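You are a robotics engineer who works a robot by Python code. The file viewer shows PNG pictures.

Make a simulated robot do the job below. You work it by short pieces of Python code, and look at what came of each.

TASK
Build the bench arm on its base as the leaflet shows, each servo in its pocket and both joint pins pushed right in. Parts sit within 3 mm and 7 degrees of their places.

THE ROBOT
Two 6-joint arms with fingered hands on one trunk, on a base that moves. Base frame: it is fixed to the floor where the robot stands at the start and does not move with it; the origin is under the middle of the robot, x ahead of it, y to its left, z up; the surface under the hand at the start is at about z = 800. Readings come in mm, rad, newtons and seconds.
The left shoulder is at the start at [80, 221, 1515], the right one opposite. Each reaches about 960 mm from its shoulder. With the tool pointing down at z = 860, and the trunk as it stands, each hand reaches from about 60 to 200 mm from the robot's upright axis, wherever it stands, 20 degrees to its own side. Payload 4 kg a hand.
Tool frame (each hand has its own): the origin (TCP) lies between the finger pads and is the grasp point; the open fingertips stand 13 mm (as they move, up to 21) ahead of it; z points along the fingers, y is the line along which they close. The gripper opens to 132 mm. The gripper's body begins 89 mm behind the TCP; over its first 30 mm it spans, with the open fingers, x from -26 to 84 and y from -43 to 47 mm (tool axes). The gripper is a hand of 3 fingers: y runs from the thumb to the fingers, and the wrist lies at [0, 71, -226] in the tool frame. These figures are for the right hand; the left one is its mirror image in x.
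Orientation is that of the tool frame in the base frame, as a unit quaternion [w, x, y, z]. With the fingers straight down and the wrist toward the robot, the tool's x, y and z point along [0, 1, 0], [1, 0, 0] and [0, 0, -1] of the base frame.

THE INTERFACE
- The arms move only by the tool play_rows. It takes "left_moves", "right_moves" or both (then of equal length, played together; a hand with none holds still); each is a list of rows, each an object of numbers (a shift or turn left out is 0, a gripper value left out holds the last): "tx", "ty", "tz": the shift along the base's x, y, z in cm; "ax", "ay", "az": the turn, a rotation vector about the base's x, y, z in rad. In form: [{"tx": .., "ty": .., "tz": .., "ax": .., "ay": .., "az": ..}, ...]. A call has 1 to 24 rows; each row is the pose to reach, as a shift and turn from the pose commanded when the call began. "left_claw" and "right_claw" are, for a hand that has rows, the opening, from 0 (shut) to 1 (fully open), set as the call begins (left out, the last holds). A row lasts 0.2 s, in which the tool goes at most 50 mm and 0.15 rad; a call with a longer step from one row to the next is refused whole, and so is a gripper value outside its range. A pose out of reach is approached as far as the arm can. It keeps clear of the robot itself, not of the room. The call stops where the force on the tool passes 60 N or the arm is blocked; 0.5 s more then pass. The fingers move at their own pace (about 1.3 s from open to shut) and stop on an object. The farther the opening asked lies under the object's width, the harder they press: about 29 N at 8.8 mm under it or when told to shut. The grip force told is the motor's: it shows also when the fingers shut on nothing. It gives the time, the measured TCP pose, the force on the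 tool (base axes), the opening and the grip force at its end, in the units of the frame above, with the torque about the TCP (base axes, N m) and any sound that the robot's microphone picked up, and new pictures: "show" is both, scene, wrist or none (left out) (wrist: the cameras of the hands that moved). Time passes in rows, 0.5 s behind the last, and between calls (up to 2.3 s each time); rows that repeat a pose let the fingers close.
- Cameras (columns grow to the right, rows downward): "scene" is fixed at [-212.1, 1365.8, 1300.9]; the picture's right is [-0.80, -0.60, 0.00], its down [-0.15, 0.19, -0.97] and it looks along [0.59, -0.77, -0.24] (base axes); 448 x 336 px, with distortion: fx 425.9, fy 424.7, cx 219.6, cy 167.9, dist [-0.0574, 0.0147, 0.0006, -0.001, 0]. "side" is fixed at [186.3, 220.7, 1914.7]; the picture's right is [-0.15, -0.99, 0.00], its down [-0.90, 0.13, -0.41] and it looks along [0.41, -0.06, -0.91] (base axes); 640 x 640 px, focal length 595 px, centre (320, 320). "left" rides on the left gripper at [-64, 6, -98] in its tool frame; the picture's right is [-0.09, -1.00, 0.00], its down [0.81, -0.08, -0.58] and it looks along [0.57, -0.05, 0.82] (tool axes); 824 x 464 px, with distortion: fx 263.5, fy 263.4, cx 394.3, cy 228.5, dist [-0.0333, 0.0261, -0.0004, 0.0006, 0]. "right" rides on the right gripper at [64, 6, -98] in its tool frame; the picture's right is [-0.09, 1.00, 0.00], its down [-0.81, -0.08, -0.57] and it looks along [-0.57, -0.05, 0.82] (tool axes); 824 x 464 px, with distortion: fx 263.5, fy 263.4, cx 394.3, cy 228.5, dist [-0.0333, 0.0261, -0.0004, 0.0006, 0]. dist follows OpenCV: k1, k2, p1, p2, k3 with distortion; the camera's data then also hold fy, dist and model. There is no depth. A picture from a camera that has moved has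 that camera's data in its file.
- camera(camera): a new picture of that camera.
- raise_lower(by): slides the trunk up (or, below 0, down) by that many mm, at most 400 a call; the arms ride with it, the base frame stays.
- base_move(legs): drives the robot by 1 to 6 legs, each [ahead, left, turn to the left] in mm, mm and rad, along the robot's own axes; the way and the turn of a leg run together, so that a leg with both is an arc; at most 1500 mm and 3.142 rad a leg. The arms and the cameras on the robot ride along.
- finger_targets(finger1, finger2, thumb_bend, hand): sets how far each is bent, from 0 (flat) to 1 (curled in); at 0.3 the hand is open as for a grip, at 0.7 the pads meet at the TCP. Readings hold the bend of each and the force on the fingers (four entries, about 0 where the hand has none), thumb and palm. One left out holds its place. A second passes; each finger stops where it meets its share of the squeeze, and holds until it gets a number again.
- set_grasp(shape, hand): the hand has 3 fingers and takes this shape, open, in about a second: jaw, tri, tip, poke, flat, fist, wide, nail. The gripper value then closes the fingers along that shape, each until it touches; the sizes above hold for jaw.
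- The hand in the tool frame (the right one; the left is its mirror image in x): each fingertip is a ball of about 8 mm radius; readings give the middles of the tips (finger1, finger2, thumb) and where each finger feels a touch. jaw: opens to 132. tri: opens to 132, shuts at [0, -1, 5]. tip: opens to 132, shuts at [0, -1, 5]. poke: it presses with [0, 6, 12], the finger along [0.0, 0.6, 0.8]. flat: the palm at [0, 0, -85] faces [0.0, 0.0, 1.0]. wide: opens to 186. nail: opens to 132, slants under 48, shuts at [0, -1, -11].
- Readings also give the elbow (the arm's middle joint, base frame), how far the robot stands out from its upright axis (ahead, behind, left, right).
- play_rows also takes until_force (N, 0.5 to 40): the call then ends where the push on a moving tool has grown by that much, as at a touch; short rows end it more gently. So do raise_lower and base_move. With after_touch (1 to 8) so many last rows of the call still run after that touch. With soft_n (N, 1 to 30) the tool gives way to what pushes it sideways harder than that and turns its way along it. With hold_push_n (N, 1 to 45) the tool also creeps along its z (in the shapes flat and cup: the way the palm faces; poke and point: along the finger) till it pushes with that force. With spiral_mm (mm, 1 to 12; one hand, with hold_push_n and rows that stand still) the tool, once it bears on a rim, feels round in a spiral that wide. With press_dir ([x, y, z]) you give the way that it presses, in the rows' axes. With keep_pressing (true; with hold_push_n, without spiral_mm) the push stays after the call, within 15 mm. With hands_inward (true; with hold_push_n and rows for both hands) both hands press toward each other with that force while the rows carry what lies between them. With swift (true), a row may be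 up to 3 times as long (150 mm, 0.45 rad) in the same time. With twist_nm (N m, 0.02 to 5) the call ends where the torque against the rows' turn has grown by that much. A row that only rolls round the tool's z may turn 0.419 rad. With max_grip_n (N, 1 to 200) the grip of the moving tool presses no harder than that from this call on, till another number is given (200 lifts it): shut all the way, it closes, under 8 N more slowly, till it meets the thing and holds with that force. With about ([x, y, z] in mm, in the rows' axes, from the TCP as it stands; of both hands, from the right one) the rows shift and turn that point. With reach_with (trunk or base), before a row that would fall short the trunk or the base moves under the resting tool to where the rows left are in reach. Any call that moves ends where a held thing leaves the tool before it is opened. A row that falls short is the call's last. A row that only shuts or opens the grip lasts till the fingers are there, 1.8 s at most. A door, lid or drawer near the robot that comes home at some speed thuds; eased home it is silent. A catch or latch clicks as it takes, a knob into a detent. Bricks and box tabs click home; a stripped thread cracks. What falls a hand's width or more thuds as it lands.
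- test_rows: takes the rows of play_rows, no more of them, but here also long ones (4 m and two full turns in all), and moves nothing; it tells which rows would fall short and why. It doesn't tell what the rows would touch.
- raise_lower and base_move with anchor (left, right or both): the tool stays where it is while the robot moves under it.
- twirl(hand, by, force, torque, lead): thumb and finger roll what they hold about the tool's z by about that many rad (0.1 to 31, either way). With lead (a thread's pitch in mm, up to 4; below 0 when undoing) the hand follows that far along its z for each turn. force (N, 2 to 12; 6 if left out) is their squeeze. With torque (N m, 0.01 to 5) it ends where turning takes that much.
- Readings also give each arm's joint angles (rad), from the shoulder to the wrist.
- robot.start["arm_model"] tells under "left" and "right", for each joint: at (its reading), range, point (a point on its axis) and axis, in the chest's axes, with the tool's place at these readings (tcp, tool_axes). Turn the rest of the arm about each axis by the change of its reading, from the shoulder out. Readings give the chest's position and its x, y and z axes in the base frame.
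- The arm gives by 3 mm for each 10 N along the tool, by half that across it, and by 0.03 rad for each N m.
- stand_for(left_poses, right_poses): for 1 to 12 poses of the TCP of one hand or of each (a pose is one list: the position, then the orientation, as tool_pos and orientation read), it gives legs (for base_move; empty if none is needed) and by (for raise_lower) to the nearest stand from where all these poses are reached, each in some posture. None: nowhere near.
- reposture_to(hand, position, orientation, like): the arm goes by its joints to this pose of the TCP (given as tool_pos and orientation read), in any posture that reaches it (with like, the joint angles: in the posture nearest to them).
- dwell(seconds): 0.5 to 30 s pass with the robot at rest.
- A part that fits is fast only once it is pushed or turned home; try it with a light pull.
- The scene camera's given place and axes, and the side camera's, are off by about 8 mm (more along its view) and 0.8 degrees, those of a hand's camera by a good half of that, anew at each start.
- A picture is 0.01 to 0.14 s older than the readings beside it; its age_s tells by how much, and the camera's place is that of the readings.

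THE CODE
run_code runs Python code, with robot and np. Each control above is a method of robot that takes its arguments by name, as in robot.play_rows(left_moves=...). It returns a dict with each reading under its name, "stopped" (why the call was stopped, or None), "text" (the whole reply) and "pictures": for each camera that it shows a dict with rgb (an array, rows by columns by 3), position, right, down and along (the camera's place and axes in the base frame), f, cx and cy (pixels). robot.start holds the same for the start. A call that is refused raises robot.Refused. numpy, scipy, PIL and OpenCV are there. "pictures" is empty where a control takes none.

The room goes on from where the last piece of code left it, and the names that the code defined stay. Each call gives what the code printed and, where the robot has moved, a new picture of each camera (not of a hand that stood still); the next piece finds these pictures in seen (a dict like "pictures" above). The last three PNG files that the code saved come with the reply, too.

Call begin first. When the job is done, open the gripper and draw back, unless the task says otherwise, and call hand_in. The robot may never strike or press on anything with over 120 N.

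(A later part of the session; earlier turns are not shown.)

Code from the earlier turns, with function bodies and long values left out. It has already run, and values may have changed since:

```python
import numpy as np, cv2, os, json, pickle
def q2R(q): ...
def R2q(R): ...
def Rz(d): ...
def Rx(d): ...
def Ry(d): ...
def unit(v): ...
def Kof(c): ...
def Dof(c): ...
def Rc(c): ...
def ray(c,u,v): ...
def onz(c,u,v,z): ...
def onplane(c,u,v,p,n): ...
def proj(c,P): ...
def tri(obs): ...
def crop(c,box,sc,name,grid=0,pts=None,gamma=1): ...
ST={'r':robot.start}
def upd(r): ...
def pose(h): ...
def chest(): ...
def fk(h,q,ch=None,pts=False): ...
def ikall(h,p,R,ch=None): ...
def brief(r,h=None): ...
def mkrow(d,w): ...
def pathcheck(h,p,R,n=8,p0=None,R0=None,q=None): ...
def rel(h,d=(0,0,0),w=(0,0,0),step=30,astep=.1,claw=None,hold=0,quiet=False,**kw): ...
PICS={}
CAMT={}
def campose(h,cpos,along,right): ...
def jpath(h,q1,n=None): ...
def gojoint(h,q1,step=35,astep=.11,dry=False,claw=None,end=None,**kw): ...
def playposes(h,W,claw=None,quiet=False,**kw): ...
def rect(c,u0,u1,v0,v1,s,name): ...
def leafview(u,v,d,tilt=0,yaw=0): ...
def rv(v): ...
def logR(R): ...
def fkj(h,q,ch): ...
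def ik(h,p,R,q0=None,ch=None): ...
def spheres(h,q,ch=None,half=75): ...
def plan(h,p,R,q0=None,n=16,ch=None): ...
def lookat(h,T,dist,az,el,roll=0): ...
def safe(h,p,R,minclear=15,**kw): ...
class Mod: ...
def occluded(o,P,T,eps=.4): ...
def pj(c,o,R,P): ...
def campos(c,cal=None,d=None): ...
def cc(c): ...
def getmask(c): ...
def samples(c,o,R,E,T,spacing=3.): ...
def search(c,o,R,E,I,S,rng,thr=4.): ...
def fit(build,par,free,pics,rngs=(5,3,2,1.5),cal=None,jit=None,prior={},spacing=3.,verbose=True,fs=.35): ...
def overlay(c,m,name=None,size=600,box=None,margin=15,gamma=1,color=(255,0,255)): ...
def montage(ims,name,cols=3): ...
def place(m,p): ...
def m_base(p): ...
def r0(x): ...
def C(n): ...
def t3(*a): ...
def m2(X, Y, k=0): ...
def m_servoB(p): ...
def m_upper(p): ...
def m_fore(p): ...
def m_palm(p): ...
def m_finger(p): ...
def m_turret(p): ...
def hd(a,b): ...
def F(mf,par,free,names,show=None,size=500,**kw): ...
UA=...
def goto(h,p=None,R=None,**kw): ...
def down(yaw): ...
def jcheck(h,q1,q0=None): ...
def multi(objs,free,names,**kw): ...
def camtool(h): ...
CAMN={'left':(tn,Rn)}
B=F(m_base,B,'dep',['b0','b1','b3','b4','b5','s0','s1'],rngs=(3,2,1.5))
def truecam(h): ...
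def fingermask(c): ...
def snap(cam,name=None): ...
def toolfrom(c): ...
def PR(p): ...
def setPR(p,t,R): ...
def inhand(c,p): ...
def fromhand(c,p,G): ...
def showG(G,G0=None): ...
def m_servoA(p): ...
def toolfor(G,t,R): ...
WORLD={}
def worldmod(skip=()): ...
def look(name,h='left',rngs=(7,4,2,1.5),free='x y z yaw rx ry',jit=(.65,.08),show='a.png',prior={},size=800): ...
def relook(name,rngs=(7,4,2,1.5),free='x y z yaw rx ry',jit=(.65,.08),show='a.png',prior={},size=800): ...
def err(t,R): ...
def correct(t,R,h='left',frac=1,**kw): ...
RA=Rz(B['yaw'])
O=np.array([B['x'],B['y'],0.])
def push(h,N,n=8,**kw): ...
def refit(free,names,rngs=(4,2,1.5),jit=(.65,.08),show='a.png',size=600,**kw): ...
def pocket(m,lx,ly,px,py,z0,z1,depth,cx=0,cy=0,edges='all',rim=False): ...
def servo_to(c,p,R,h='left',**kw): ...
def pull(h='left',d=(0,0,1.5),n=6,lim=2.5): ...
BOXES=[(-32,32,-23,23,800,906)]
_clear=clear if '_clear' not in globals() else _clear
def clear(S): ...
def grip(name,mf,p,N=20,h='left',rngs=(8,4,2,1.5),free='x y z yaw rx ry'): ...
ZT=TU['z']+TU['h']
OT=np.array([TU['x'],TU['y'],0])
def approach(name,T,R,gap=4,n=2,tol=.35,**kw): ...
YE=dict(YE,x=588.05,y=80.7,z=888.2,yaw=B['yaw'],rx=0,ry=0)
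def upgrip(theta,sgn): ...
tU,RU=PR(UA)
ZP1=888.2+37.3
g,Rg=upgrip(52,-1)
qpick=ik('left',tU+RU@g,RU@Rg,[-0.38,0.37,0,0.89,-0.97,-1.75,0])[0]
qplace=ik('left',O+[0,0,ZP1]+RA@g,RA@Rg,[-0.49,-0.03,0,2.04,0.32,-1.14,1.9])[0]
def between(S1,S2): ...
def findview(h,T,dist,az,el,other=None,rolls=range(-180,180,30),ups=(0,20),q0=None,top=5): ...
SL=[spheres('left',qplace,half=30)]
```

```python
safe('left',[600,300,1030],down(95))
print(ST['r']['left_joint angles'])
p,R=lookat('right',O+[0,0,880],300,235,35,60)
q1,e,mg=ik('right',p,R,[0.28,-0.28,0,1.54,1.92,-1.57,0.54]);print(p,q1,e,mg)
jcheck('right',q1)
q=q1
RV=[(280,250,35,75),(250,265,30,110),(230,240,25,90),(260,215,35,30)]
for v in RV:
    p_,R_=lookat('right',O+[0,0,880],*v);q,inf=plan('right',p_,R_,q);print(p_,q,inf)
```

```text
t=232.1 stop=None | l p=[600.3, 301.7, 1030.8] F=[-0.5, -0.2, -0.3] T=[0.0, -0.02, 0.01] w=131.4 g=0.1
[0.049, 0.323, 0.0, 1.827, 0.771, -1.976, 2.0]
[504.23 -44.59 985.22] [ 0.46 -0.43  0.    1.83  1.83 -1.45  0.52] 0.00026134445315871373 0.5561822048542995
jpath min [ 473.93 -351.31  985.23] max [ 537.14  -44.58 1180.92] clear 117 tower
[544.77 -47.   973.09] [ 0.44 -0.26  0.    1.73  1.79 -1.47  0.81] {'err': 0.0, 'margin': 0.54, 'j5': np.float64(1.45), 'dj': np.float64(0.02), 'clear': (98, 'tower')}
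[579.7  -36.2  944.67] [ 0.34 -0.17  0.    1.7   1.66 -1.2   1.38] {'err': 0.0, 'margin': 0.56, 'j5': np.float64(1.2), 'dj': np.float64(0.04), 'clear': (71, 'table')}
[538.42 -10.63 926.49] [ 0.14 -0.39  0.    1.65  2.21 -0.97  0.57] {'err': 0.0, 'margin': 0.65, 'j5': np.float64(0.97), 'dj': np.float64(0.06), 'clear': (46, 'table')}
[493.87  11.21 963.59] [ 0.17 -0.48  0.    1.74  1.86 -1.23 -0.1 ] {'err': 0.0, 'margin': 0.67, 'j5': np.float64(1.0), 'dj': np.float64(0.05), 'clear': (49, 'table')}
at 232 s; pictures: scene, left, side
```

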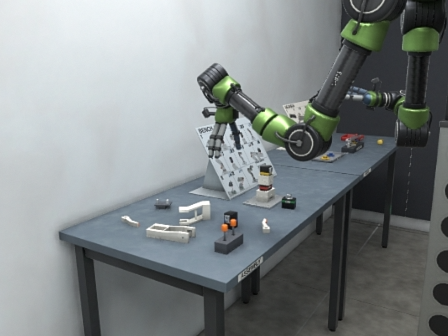

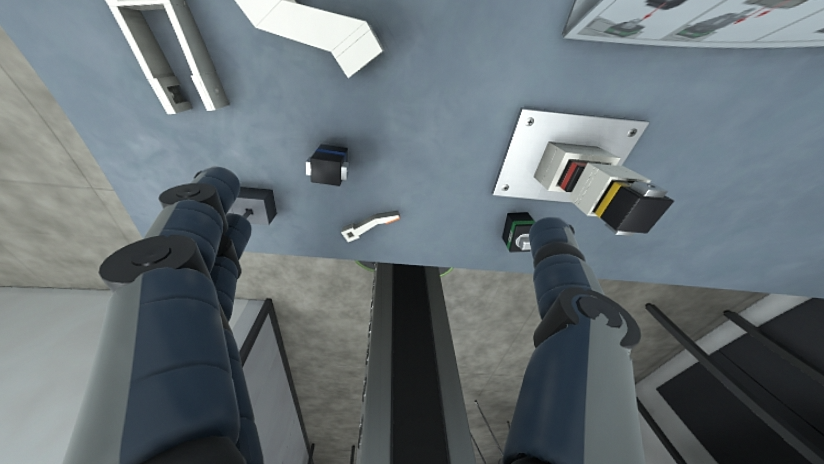

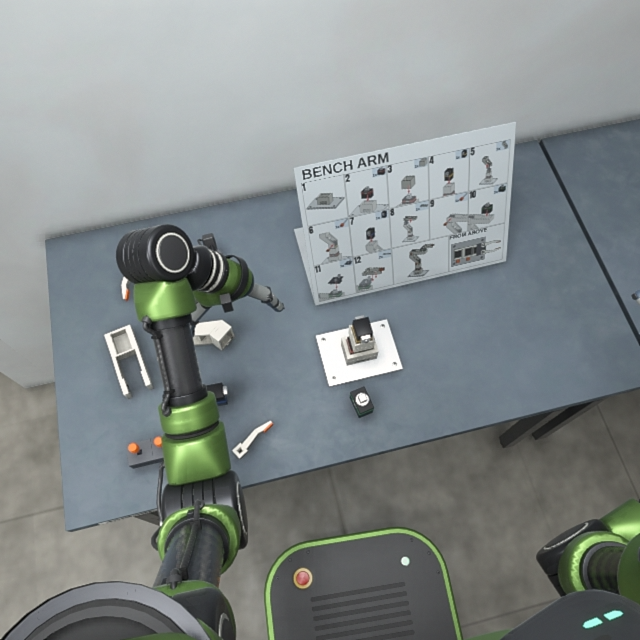

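```python
LOOSE={'GR':(482,95,30,852),'BL':(528,358,30,852),'PIN':(452,485,62,880),'FA':(640,530,80,832),'UA':(668,385,70,855),'F2':(445,310,50,816),'F1':(820,532,50,816),'PA':(852,352,36,834)}
def clear(S):
    out=[_clear(S)]
    for c,r in S:
        x=RA.T@(c-O)
        for b in BOXES:
            lo=np.array(b[0::2]);hi=np.array(b[1::2]); out.append((np.linalg.norm(np.maximum(0,np.maximum(lo-x,x-hi)))-r,'tower'))
        for n,(a,b,rr,zt) in LOOSE.items():
            out.append((np.hypot(max(0,np.hypot(c[0]-a,c[1]-b)-rr),max(0,c[2]-zt))-r,n))
    return min(out)
gojoint('right',q1,end=(p,R));snap('right','c0')
for i,v in enumerate(RV):
    safe('right',*lookat('right',O+[0,0,880],*v),hold=2);snap('right','c%d'%(i+1))
CAMN['right']=camtool('right');print(CAMN['right'])
names=['c%d'%i for i in range(5)]
W=worldmod();montage([overlay(PICS[n],W,size=464,box=(180,0,644,464)) for n in names],'a.png')
```

```text
t=235.2 stop=None | r p=[508.0, -54.0, 991.2] F=[0.6, 0.1, -0.7] T=[0.01, -0.01, 0.0] w=131.8 g=0.1
t=236.6 stop=None | r p=[546.0, -48.2, 975.6] F=[-0.4, 1.2, 0.9] T=[-0.03, 0.01, 0.01] w=131.8 g=0.1
t=238.3 stop=None | r p=[579.9, -37.2, 944.5] F=[-0.3, 0.1, 0.1] T=[-0.03, -0.01, 0.0] w=131.8 g=0.0
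t=240.0 stop=None | r p=[538.3, -9.7, 925.6] F=[-0.6, -0.1, -0.1] T=[0.03, 0.01, 0.01] w=131.8 g=0.1
t=242.4 stop=None | r p=[493.2, 11.1, 963.5] F=[0.3, -0.4, -0.2] T=[0.0, 0.0, -0.01] w=131.8 g=0.0
(array([ 63.34,   6.64, -99.21]), array([[-0.09, -0.81, -0.57],
       [ 1.  , -0.07, -0.05],
       [ 0.  , -0.58,  0.82]]))
at 242 s; pictures: scene, right, side, a.png
```

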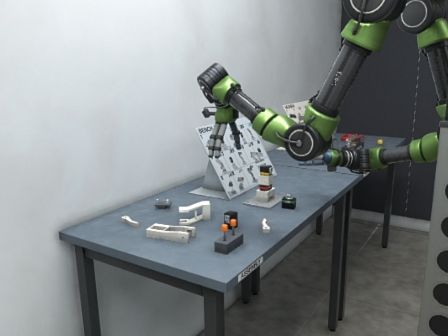

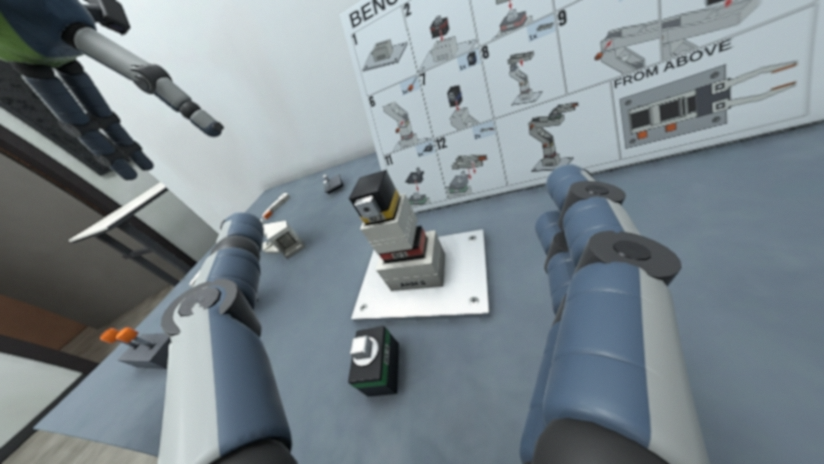

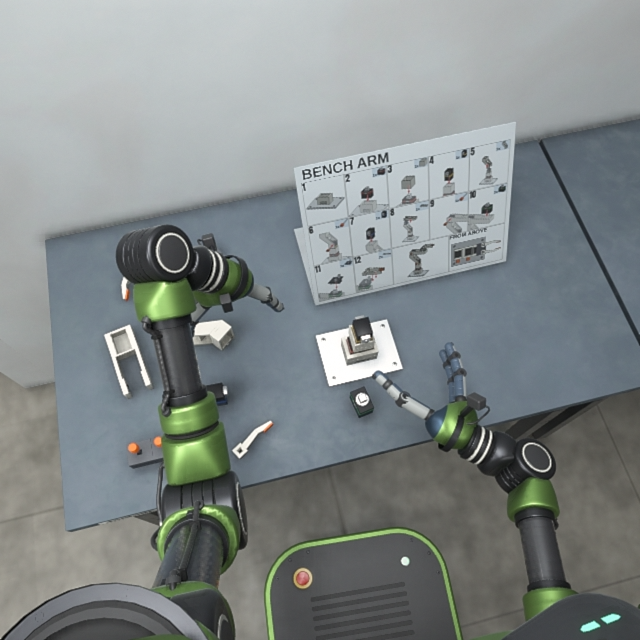

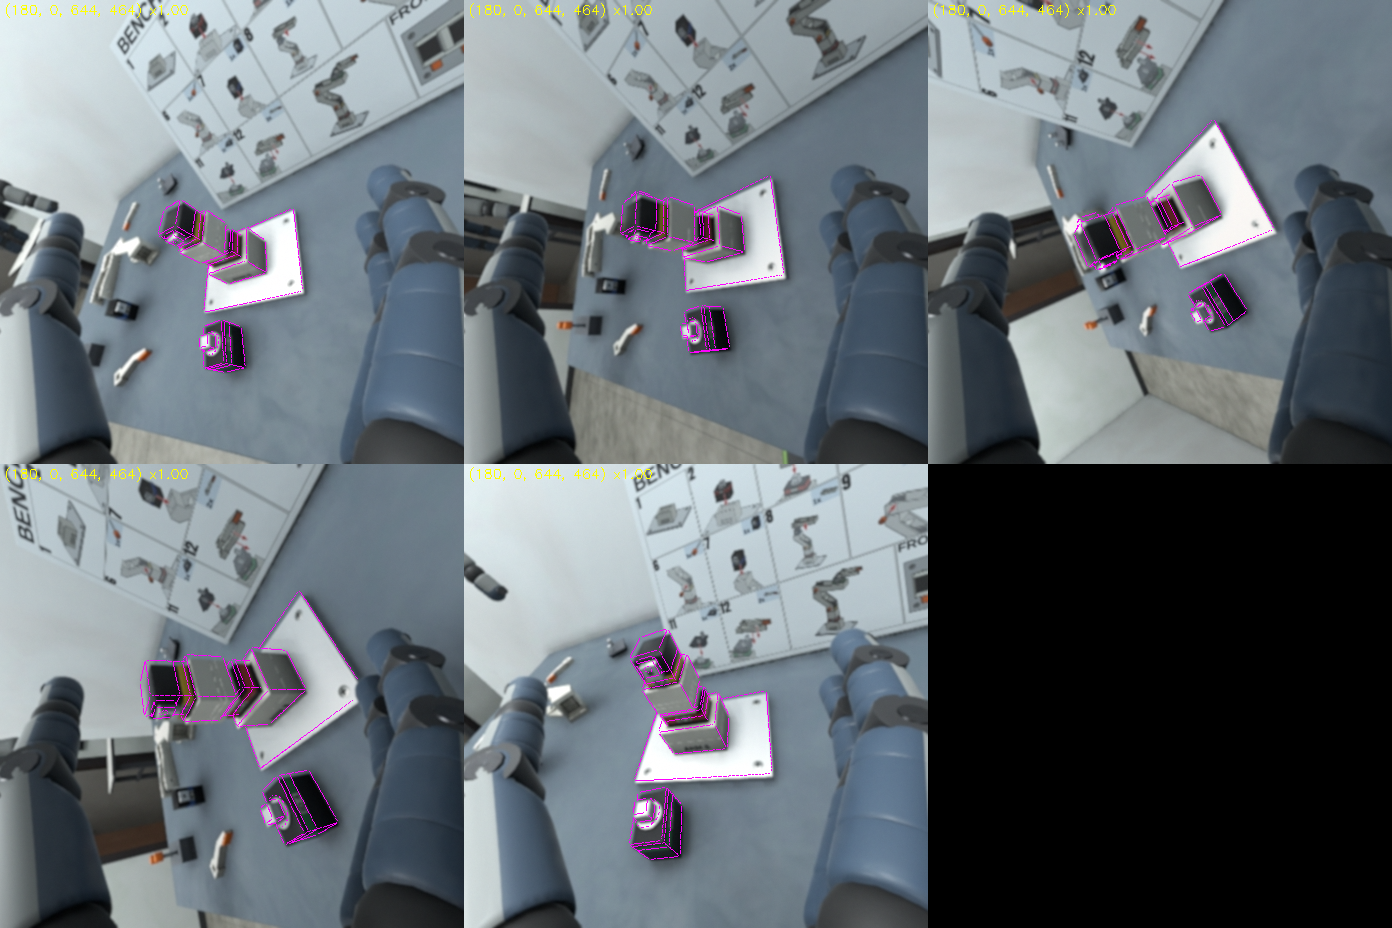

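```python
def m_base(p):
    m=Mod().cbox(p['L'],p['W'],-7.3,0)
    pocket(m,p['lx'],p['ly'],p['px'],p['py'],0,p['h'],p['dep'])
    return m
WORLD['B']=(m_base,B)
W=worldmod();names=['c1','c2','c3','c4']
fit(lambda p:W,{},[],[PICS[n] for n in names],rngs=(6,4,3,2,2),cal='right',jit=(.65,.08))
for n in names: print(PICS[n]['d'])
montage([overlay(PICS[n],W,size=700) for n in names],'a.png',2)
safe('right',*lookat('right',O+[0,0,930],330,250,25,75))
g,Rg=upgrip(50,-1);g=g+[0,-3,0]
pP,RP=tU+RU@g,RU@Rg
q,inf=plan('left',pP+[0,0,90],RP);print(q,inf)
```

```text
n,med|e|: [(600, 0.37), (642, 0.31), (699, 0.4), (678, 0.42)]
  cal [-4.04 -4.89 -1.58 -0.36  0.41 -0.18] [0.45 0.44 0.35 0.08 0.08 0.05]
[ 0.59  0.47 -0.04  0.02  0.04 -0.02]
[-0.26  0.18  0.25  0.   -0.02 -0.02]
[-0.05  0.11  0.1  -0.    0.02 -0.01]
[-0.24 -0.7   0.22 -0.05 -0.01  0.04]
t=243.2 stop=None | r p=[495.9, 0.3, 968.4] F=[0.0, 0.7, 0.7] T=[0.0, 0.0, 0.02] w=131.8 g=0.0
FELL SHORT [495.9   0.3 968.4] [ 524.44 -102.85 1019.43]
time: 243.2
left_tool_pos: [600.5, 301.9, 1031.5]
left_orientation: [-0.001, -0.047, 0.999, 0.001]
left_wrist_force: [0.2, 0.5, -0.6]
left_wrist_torque: [0.01, 0.0, -0.01]
left_gripper_width: 131.4
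left_gripper_force: 0.1
left_shape: jaw
left_bend: [0.3, 0.3, 0.3]
left_finger forces: [0.0, 0.1, 0.0,
Traceback (most recent call last):
  File "code60", line 11, in <module>
    safe('right',*lookat('right',O+[0,0,930],330,250,25,75))
    ~~~~^^^^^^^^^^^^^^^^^^^^^^^^^^^^^^^^^^^^^^^^^^^^^^^^^^^^
  File "code20", line 6, in safe
    return goto(h,p,R,check=False,**kw)
Exception: short
at 243 s; pictures: scene, right, side, a.png
```

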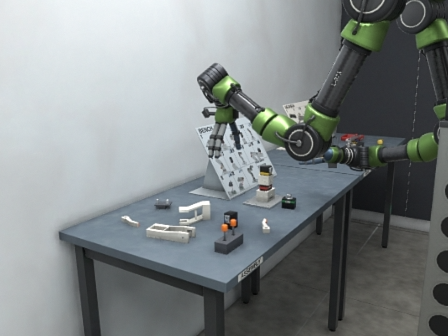

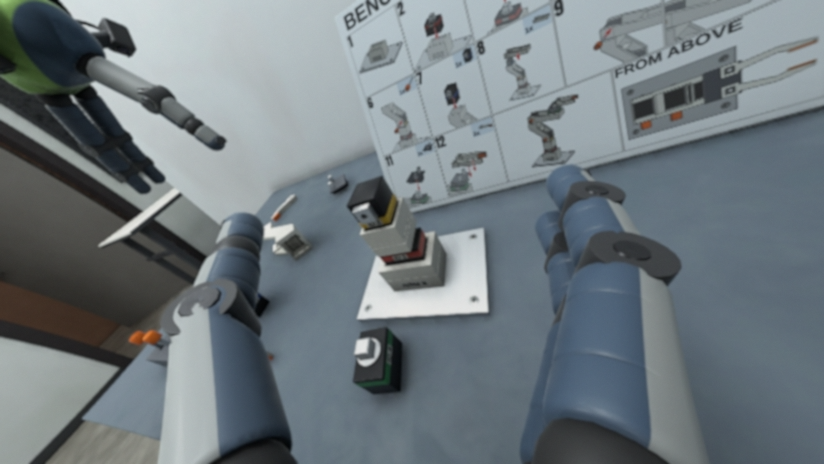

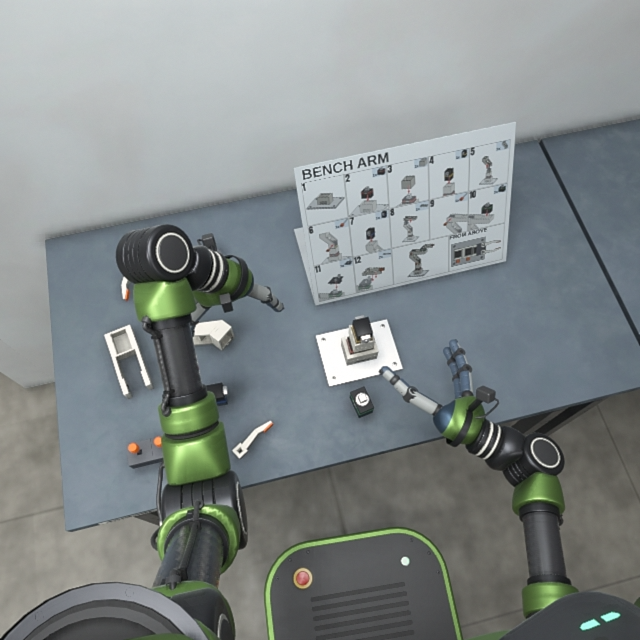

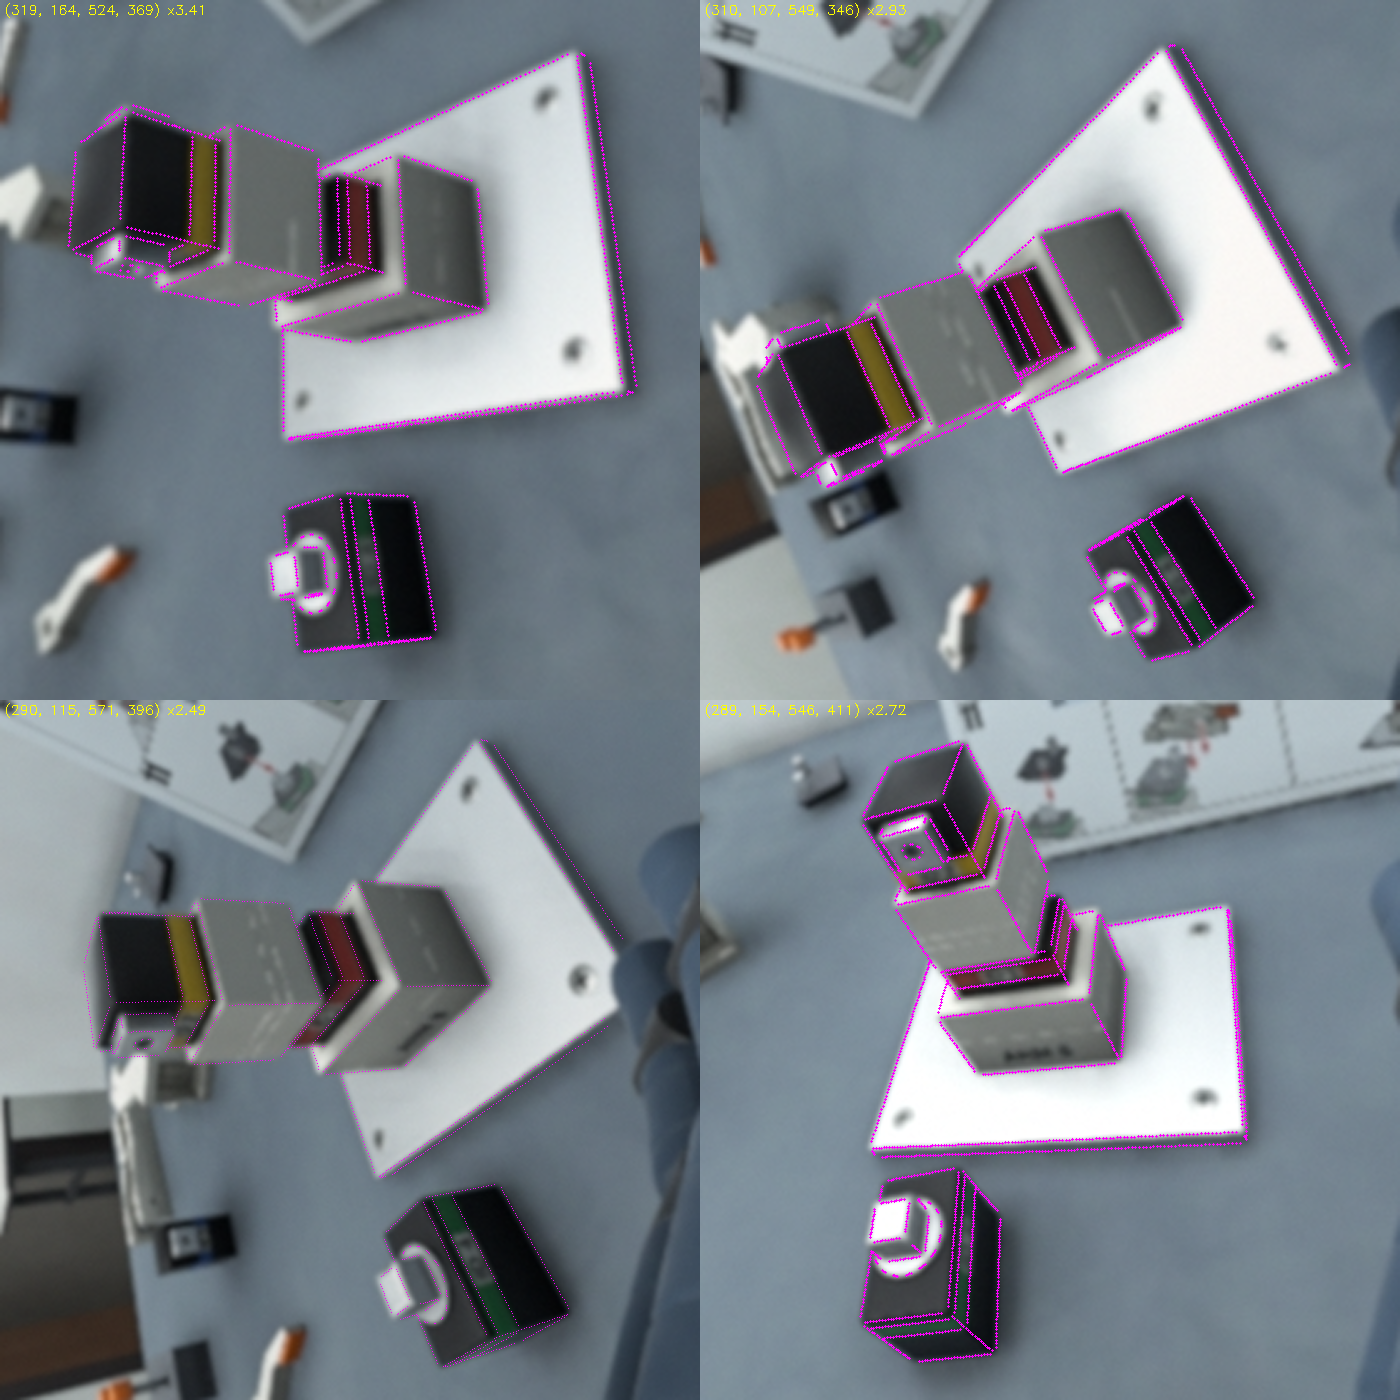

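```python
print(ST['r']['right_joint angles'],ST['r']['right_elbow']);print([l for l in ST['r']['text'].split('\n') if not l.startswith(('left_','right_'))])
def trows(h,p,R,n=None):
    p0,R0=pose(h);d=np.array(p)-p0;w=logR(R@R0.T)
    n=n or int(min(24,max(2,np.ceil(max(np.linalg.norm(d)/30,np.linalg.norm(w)/.1)))))
    return robot.test_rows(**{h+'_moves':[mkrow(d*(i+1)/n,w*(i+1)/n) for i in range(n)]})
t=trows('right',*lookat('right',O+[0,0,930],330,250,25,75));print(t)
t=trows('right',*lookat('right',O+[0,0,930],280,262,28,100));print(t['text'])
```

```text
[0.258, -0.473, 0.0, 1.761, 1.84, -1.326, 0.005] [-3.7, -55.6, 1096.2]
['time: 243.2', "right hand out of reach, approached as far as the arm can: row 1 (row 1: the arm would meet the robot's body; short by 5.0 mm and 0.035 rad)", "right joints allow a turn about the tool's z of: [1.047, 0.0]", 'trunk travel left (down, up): [-697.0, 143.0]', 'robot x, y, heading: [50.0, 129.9, -0.0]', 'stands out: [639.0, 290.0, 305.0, 329.0]', 'chest position: [52.7, 131.8, 1445.1]', 'chest axes: [[1.0, -0.0046, -0.0017], [0.0046, 1.0, -0.0001], [0.0017, 0.0001, 1.0]]']
{'stopped': None, 'text': "right hand would fall short: row 1, 2, 3, 4, 5, 6, 7 (row 1: the arm would meet the robot's body; short by 17.0 mm and 0.087 rad; another posture of the arm reaches the last pose; with reach_with the robot looks for a place from which the rows are in reach)\nright fingertips at the last pose, as now bent (base frame): [[548.0, -146.0, 963.0], [534.0, -131.0, 951.0], [517.0, -60.0, 1081.0]]", 'right hand would fall short': "row 1, 2, 3, 4, 5, 6, 7 (row 1: the arm would meet the robot's body; short by 17.0 mm and 0.087 rad; another posture of the arm reaches the last pose; with reach_with the robot looks for a place from which the rows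 are in reach)", 'right fingertips at the last pose, as now bent (base frame)': [[548.0, -146.0, 963.0], [534.0, -131.0, 951.0], [517.0, -60.0, 1081.0]], 'pictures': {}}
right hand would fall short: row 1, 2, 3, 4, 5, 6, 7, 8, 9, 10 (row 1: the arm would meet the robot's body; short by 11.0 mm and 0.105 rad; another posture of the arm reaches the last pose; with reach_with the robot looks for a place from which the rows are in reach)
right fingertips at the last pose, as now bent (base frame): [[570.0, -105.0, 943.0], [553.0, -89.0, 937.0], [586.0, -24.0, 1067.0]]
at 243 s; pictures: scene, side
```

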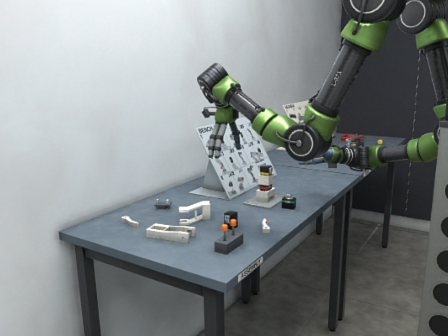

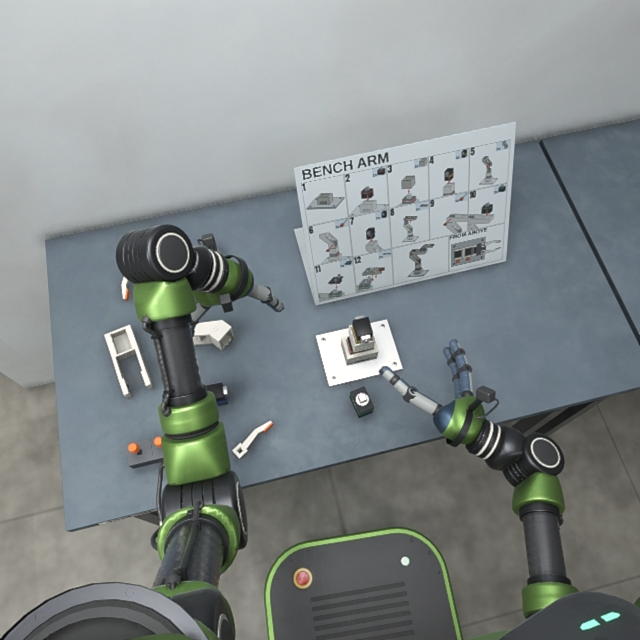

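```python
def safe(h,p,R,minclear=15,**kw):
    q,inf=plan(h,p,R)
    if inf['err']>2 or inf['clear'][0]<minclear or inf['dj']>.9:
        print('NOT SAFE',inf,q); raise Exception('plan')
    t=trows(h,p,R)
    if h+' hand would fall short' in t: print(t['text']); raise Exception('would fall short')
    return goto(h,p,R,check=False,**kw)
safe('right',pose('right')[0]+[50,-30,40],pose('right')[1])
safe('right',*lookat('right',O+[0,0,930],300,262,25,100))
g,Rg=upgrip(50,-1);g=g+[0,-3,0]
pP,RP=tU+RU@g,RU@Rg
q,inf=plan('left',pP+[0,0,90],RP);print(q,inf,ST['r']['right_joint angles'])
```

```text
right hand would fall short: row 1, 2, 3 (row 1: the arm would meet the robot's body; short by 24.0 mm and 0.0 rad; another posture of the arm reaches the last pose; with reach_with the robot looks for a place from which the rows are in reach)
right fingertips at the last pose, as now bent (base frame): [[574.0, -97.0, 992.0], [570.0, -89.0, 969.0], [529.0, 39.0, 1036.0]]
Traceback (most recent call last):
  File "code62", line 9, in <module>
    safe('right',pose('right')[0]+[50,-30,40],pose('right')[1])
    ~~~~^^^^^^^^^^^^^^^^^^^^^^^^^^^^^^^^^^^^^^^^^^^^^^^^^^^^^^^
  File "code62", line 7, in safe
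    if h+' hand would fall short' in t: print(t['text']); raise Exception('would fall short')
                                                          ^^^^^^^^^^^^^^^^^^^^^^^^^^^^^^^^^^^
Exception: would fall short
at 243 s; pictures: scene, side
```

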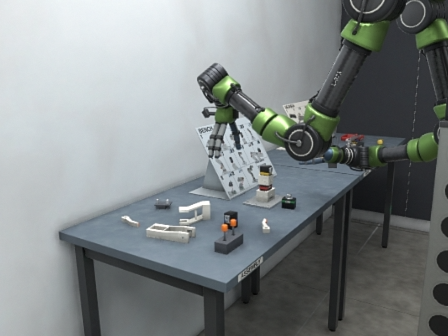

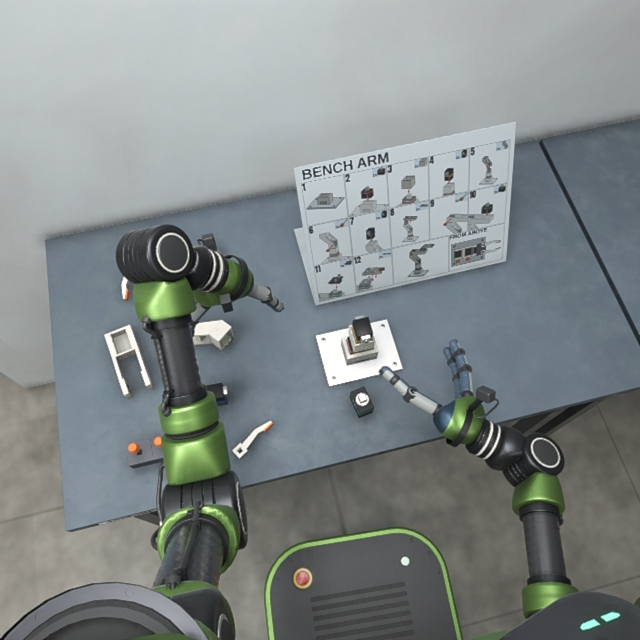

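```python
safe('right',pose('right')[0]+[70,15,35],pose('right')[1])
safe('right',*lookat('right',O+[0,0,930],290,265,25,105))
g,Rg=upgrip(50,-1);g=g+[0,-3,0]
pP,RP=tU+RU@g,RU@Rg
q,inf=plan('left',pP+[0,0,90],RP);print(q,inf,ST['r']['right_joint angles'])
```

```text
t=244.3 stop=None | r p=[565.2, 16.7, 1004.4] F=[-0.4, -0.5, 0.0] T=[0.0, -0.03, 0.0] w=131.8 g=0.0
t=247.5 stop=None | r p=[578.7, -78.6, 1002.0] F=[0.0, -0.3, 0.7] T=[0.02, -0.01, -0.03] w=131.8 g=0.1
[-0.37  0.28  0.    1.32 -1.03 -1.93 -0.32] {'err': 133.9, 'margin': 0.0, 'j5': np.float64(1.93), 'dj': np.float64(0.18), 'clear': (56, 'UA')} [0.496, -0.127, 0.0, 1.758, 1.751, -1.388, 1.461]
at 248 s; pictures: scene, right, side
```

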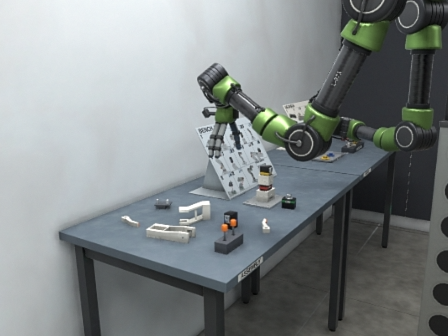

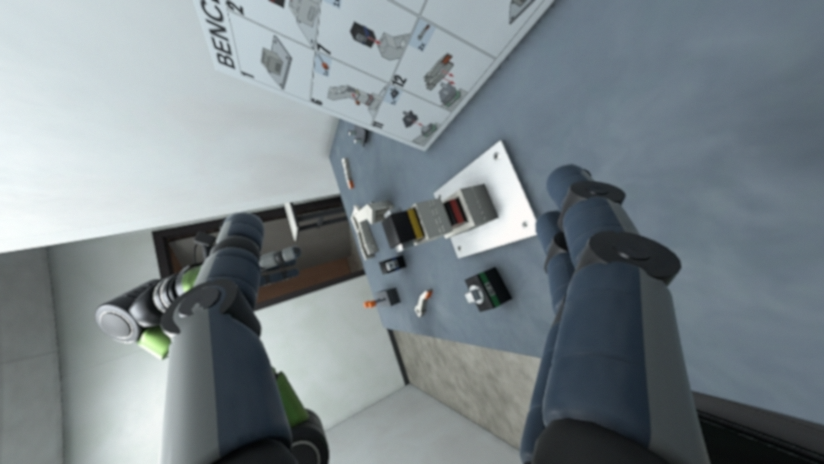

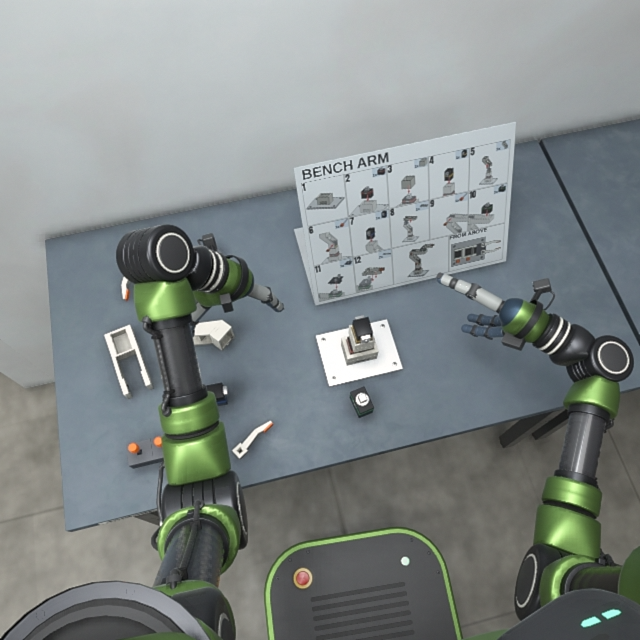

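```python
p=pP+[0,0,80]
q1,e,mg=ik('left',p,RP,[-0.37,0.28,0,1.32,-1.03,-1.93,-0.32]);print(q1,e,mg)
if jcheck('left',q1)>20:
    gojoint('left',q1,end=(p,RP),claw=60/132);rel('left',hold=2)
    c=snap('left','u0');WORLD['UA']=(m_upper,UA);UA['ry']=0
    UA['W']=53;UA['z']=827.3
    refit(dict(UA='x y z yaw W t cw bw ox z0 z1 z2 z3'),['u0','s7','s8','s9','r1','r2'],rngs=(5,3,1.5),size=500)
    print(toolfrom(c)[0],c['d'])
```

```text
[-0.37  0.29  0.    1.29 -1.02 -1.92 -0.29] 0.0002026803359567933 0.08991864723917709
jpath min [596.95 299.75 913.24] max [ 670.28  357.33 1033.4 ] clear 21 UA
t=253.3 stop=None | l p=[652.4, 340.0, 911.9] F=[-0.1, 0.4, -0.3] T=[-0.01, -0.03, 0.01] w=59.8 g=0.0
t=253.9 stop=None | l p=[652.4, 340.0, 912.0] F=[0.0, 0.6, 0.1] T=[0.01, 0.0, 0.01] w=59.8 g=0.1
UA.x=679.60(0.23) UA.y=427.19(0.21) UA.z=827.95(0.35) UA.yaw=133.81(0.12) UA.W=51.68(0.17) UA.t=5.52(0.09) UA.cw=31.99(0.10) UA.bw=38.00(0.10) UA.ox=-44.52(0.18) UA.z0=-14.91(0.15) UA.z1=15.03(0.14) UA.z2=62.11(0.17) UA.z3=86.00(0.20)
  n,med|e|: [(253, 0.18), (361, 0.16), (377, 0.14), (631, 0.19), (368, 0.12), (326, 0.12)]
[654.76 339.84 912.93] [ 0.67  0.51  0.42 -0.04  0.01 -0.03]
at 254 s; pictures: scene, left, side, a.png
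```

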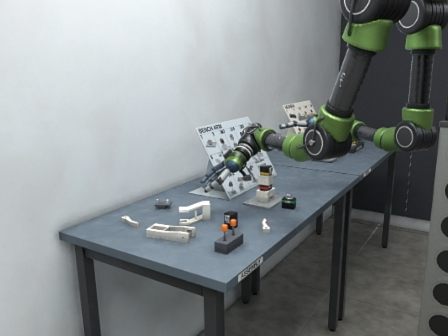

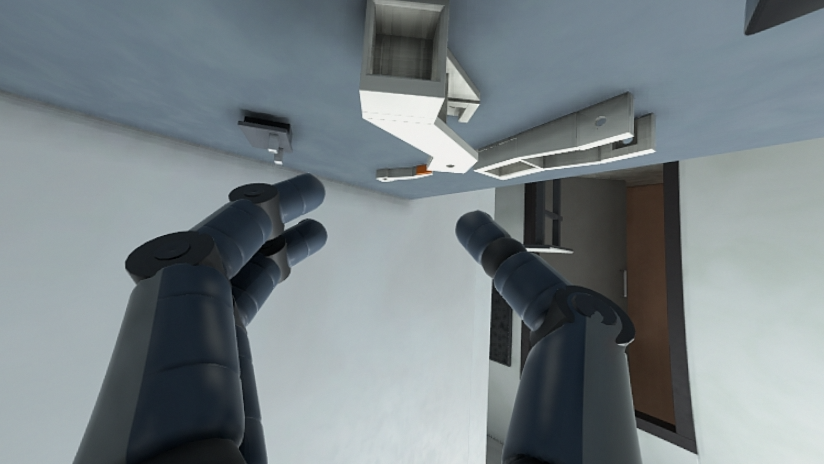

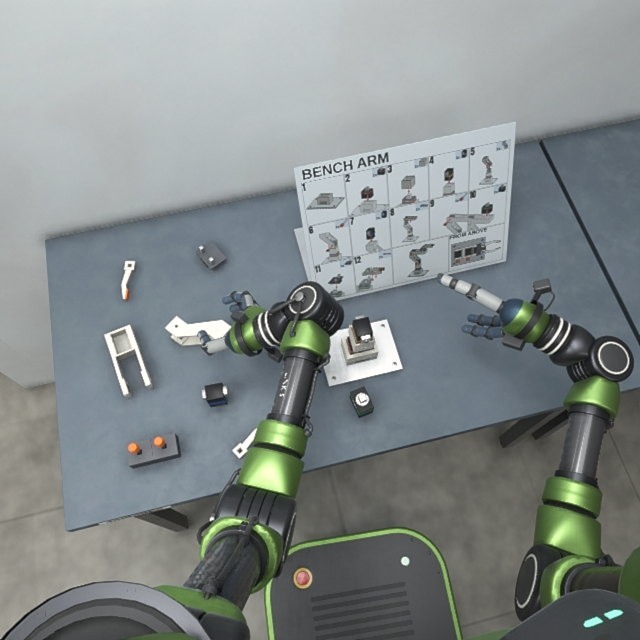

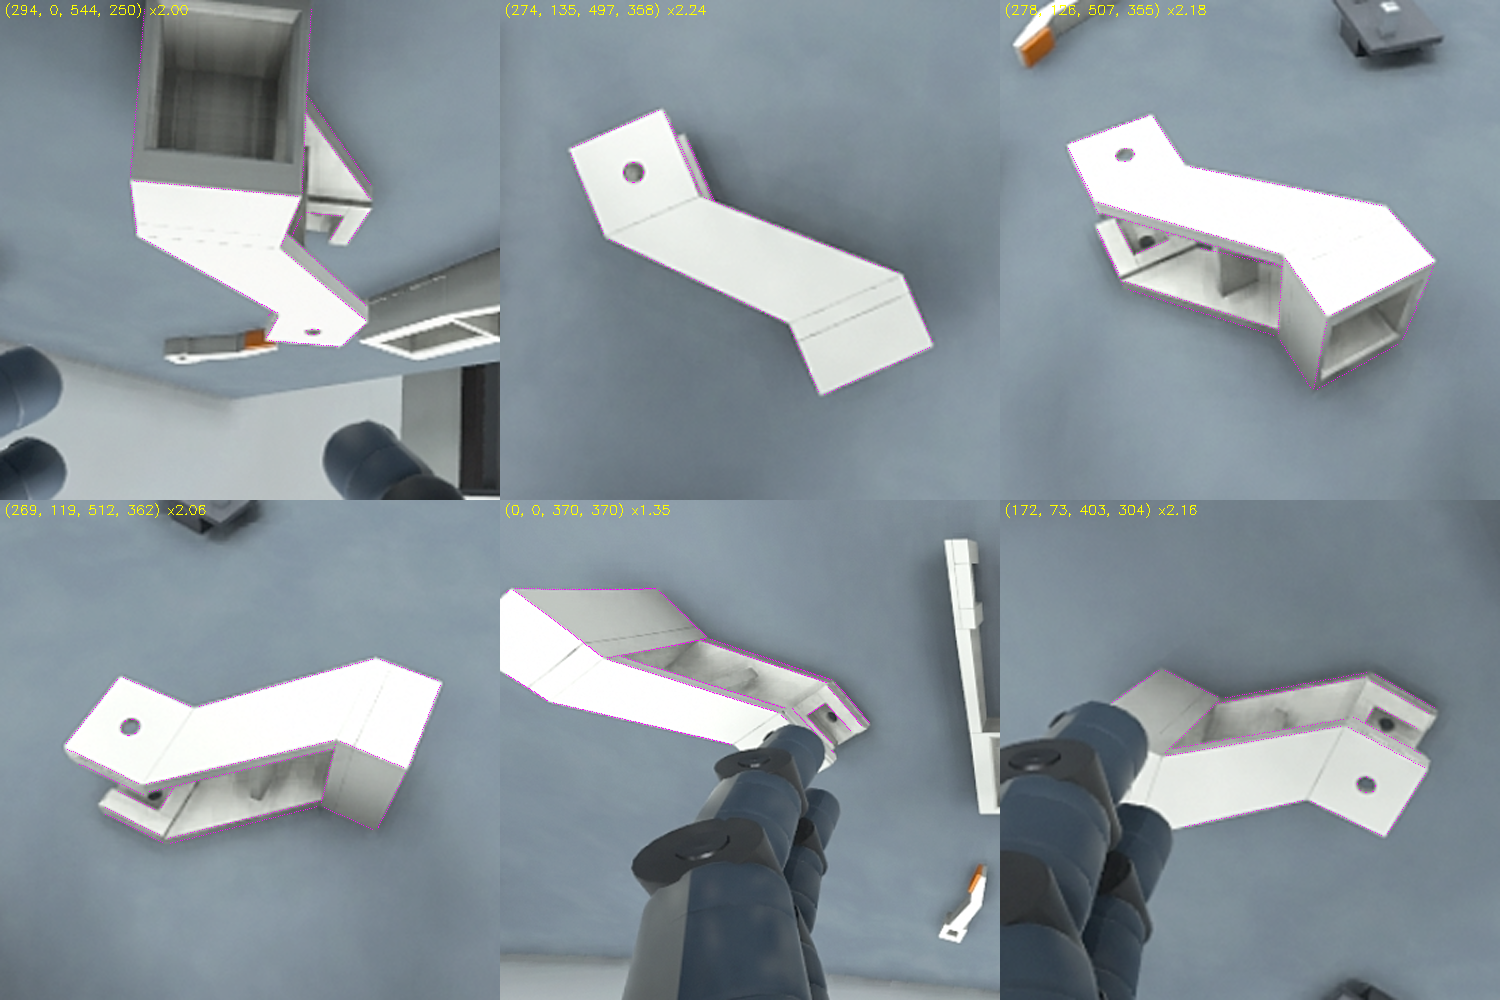

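```python
UA.update(W=53,t=6.5,z=827.3);tU,RU=PR(UA);g=np.array([UA['ox'],-3,74.])-4.5*Rg[:,2];pP,RP=tU+RU@g,RU@Rg
servo_to(PICS['u0'],pP+[0,0,30],RP,until_force=4,hold=0)
c=snap('left','u1');refit(dict(UA='x y'),['u1'],rngs=(5,3,1.5),prior={'UA.x':.3,'UA.y':.3});print(toolfrom(c)[0]-pP)
montage([crop(snap('side'),(270,270,400,380),6,None),crop(snap('scene'),(200,130,310,220),7,None)],'b.png')
```

```text
t=256.3 stop=None | l p=[654.2, 343.1, 863.0] F=[0.7, 0.2, 0.6] T=[-0.01, -0.02, 0.01] w=59.8 g=0.1
UA.x=679.70(0.27) UA.y=427.17(0.27)
  n,med|e|: [(237, 0.29)]
[ 0.81 -0.17 30.73]
at 256 s; pictures: scene, left, side, a.png, b.png
```

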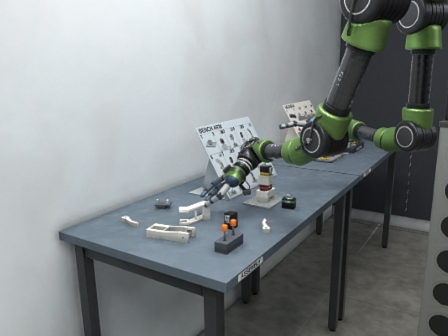

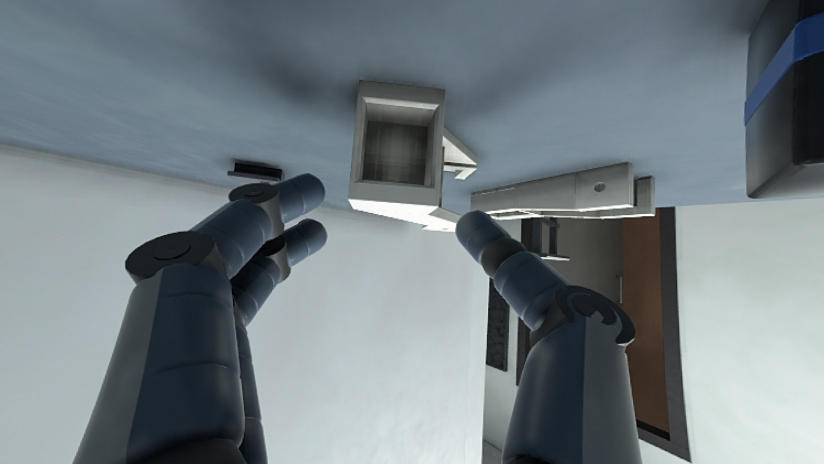

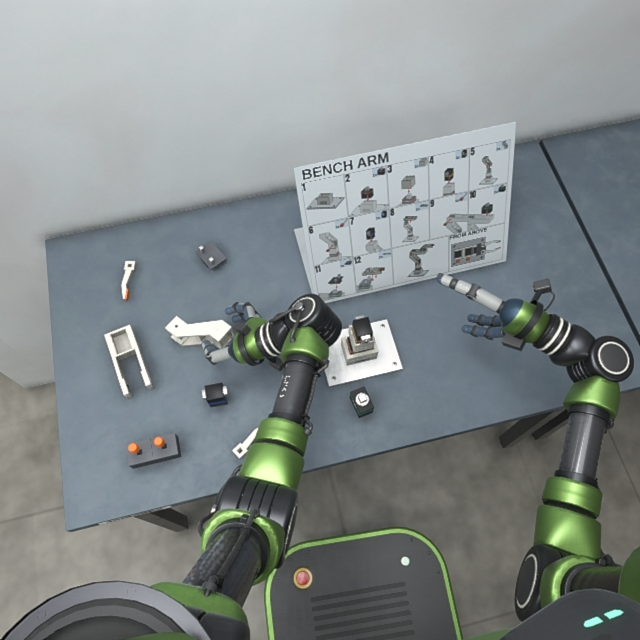

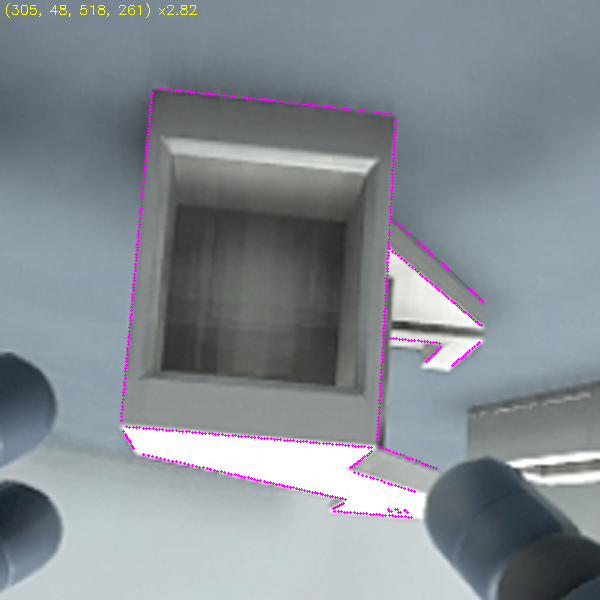

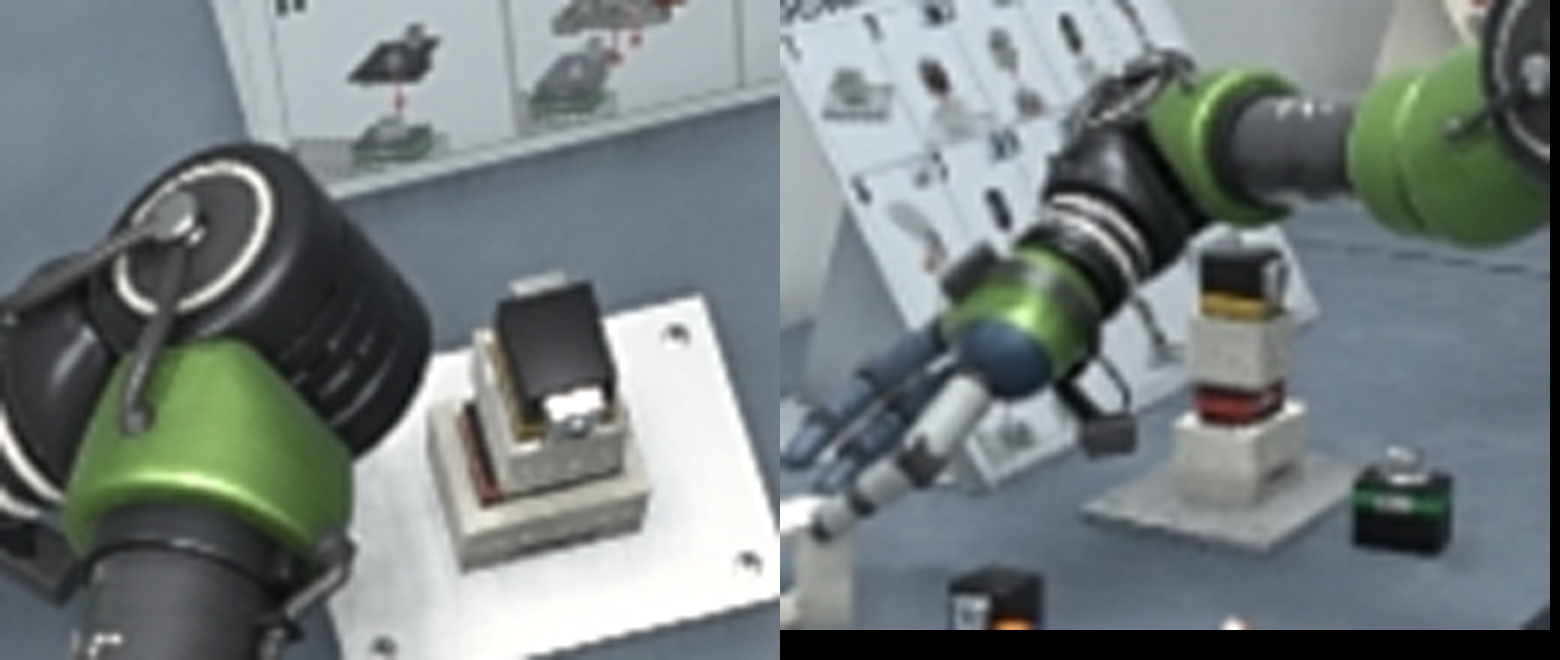

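```python
servo_to(PICS['u1'],pP,RP,until_force=3,step=4)
WORLD.pop('UA');LOOSE.pop('UA')
def setPRfix(): pass
grip('u2',m_upper,UA,N=28)
rel('left',(0,0,12),step=4,hold=2,quiet=True)
rel('left',(0,0,55),step=10,hold=2)
look('u3',show='b.png');
```

```text
t=258.3 stop=None | l p=[652.9, 342.0, 832.4] F=[0.7, 0.7, -0.1] T=[0.02, 0.01, -0.03] w=59.8 g=0.0
t=260.7 stop=None | l p=[652.9, 341.9, 832.3] F=[0.1, -0.5, -0.5] T=[-0.03, 0.02, -0.01] w=35.4 g=27.7
[[-12.9, 24.2, 5.2], [11.6, 24.6, 4.9], [-0.5, -24.3, 2.7]] [13.6, 11.9, 0.1, 0.0, 25.5, 0.0]
x=680.25(0.81) y=426.45(0.73) z=826.84(0.73) yaw=133.70(0.30) rx=-89.38(0.21) ry=-1.19(0.19)
  n,med|e|: [(155, 0.33)]
in hand t [ 46.17 -44.96  63.  ] change [-0.42  0.91  0.22] rot [ 0.69 -0.62  0.97]
  d [-0.  0.  0.  0. -0.  0.] tool [654.7  340.19 832.1 ] read [652.9 341.9 832.3]
t=263.7 stop=None | l p=[652.0, 341.4, 899.0] F=[0.5, 0.3, 0.0] T=[-0.01, 0.01, 0.02] w=35.4 g=28.1
x=679.24(0.81) y=427.19(0.70) z=894.23(0.74) yaw=133.43(0.30) rx=-88.98(0.20) ry=-1.10(0.18)
  n,med|e|: [(156, 0.24)]
in hand t [ 45.85 -44.7   63.51] change [-0.32  0.26  0.51] rot [-0.29 -0.35  0.06]
  d [-0.  0.  0.  0. -0.  0.] tool [653.38 340.99 900.09] read [652.  341.4 899. ]
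at 264 s; pictures: scene, left, side, a.png, b.png
```

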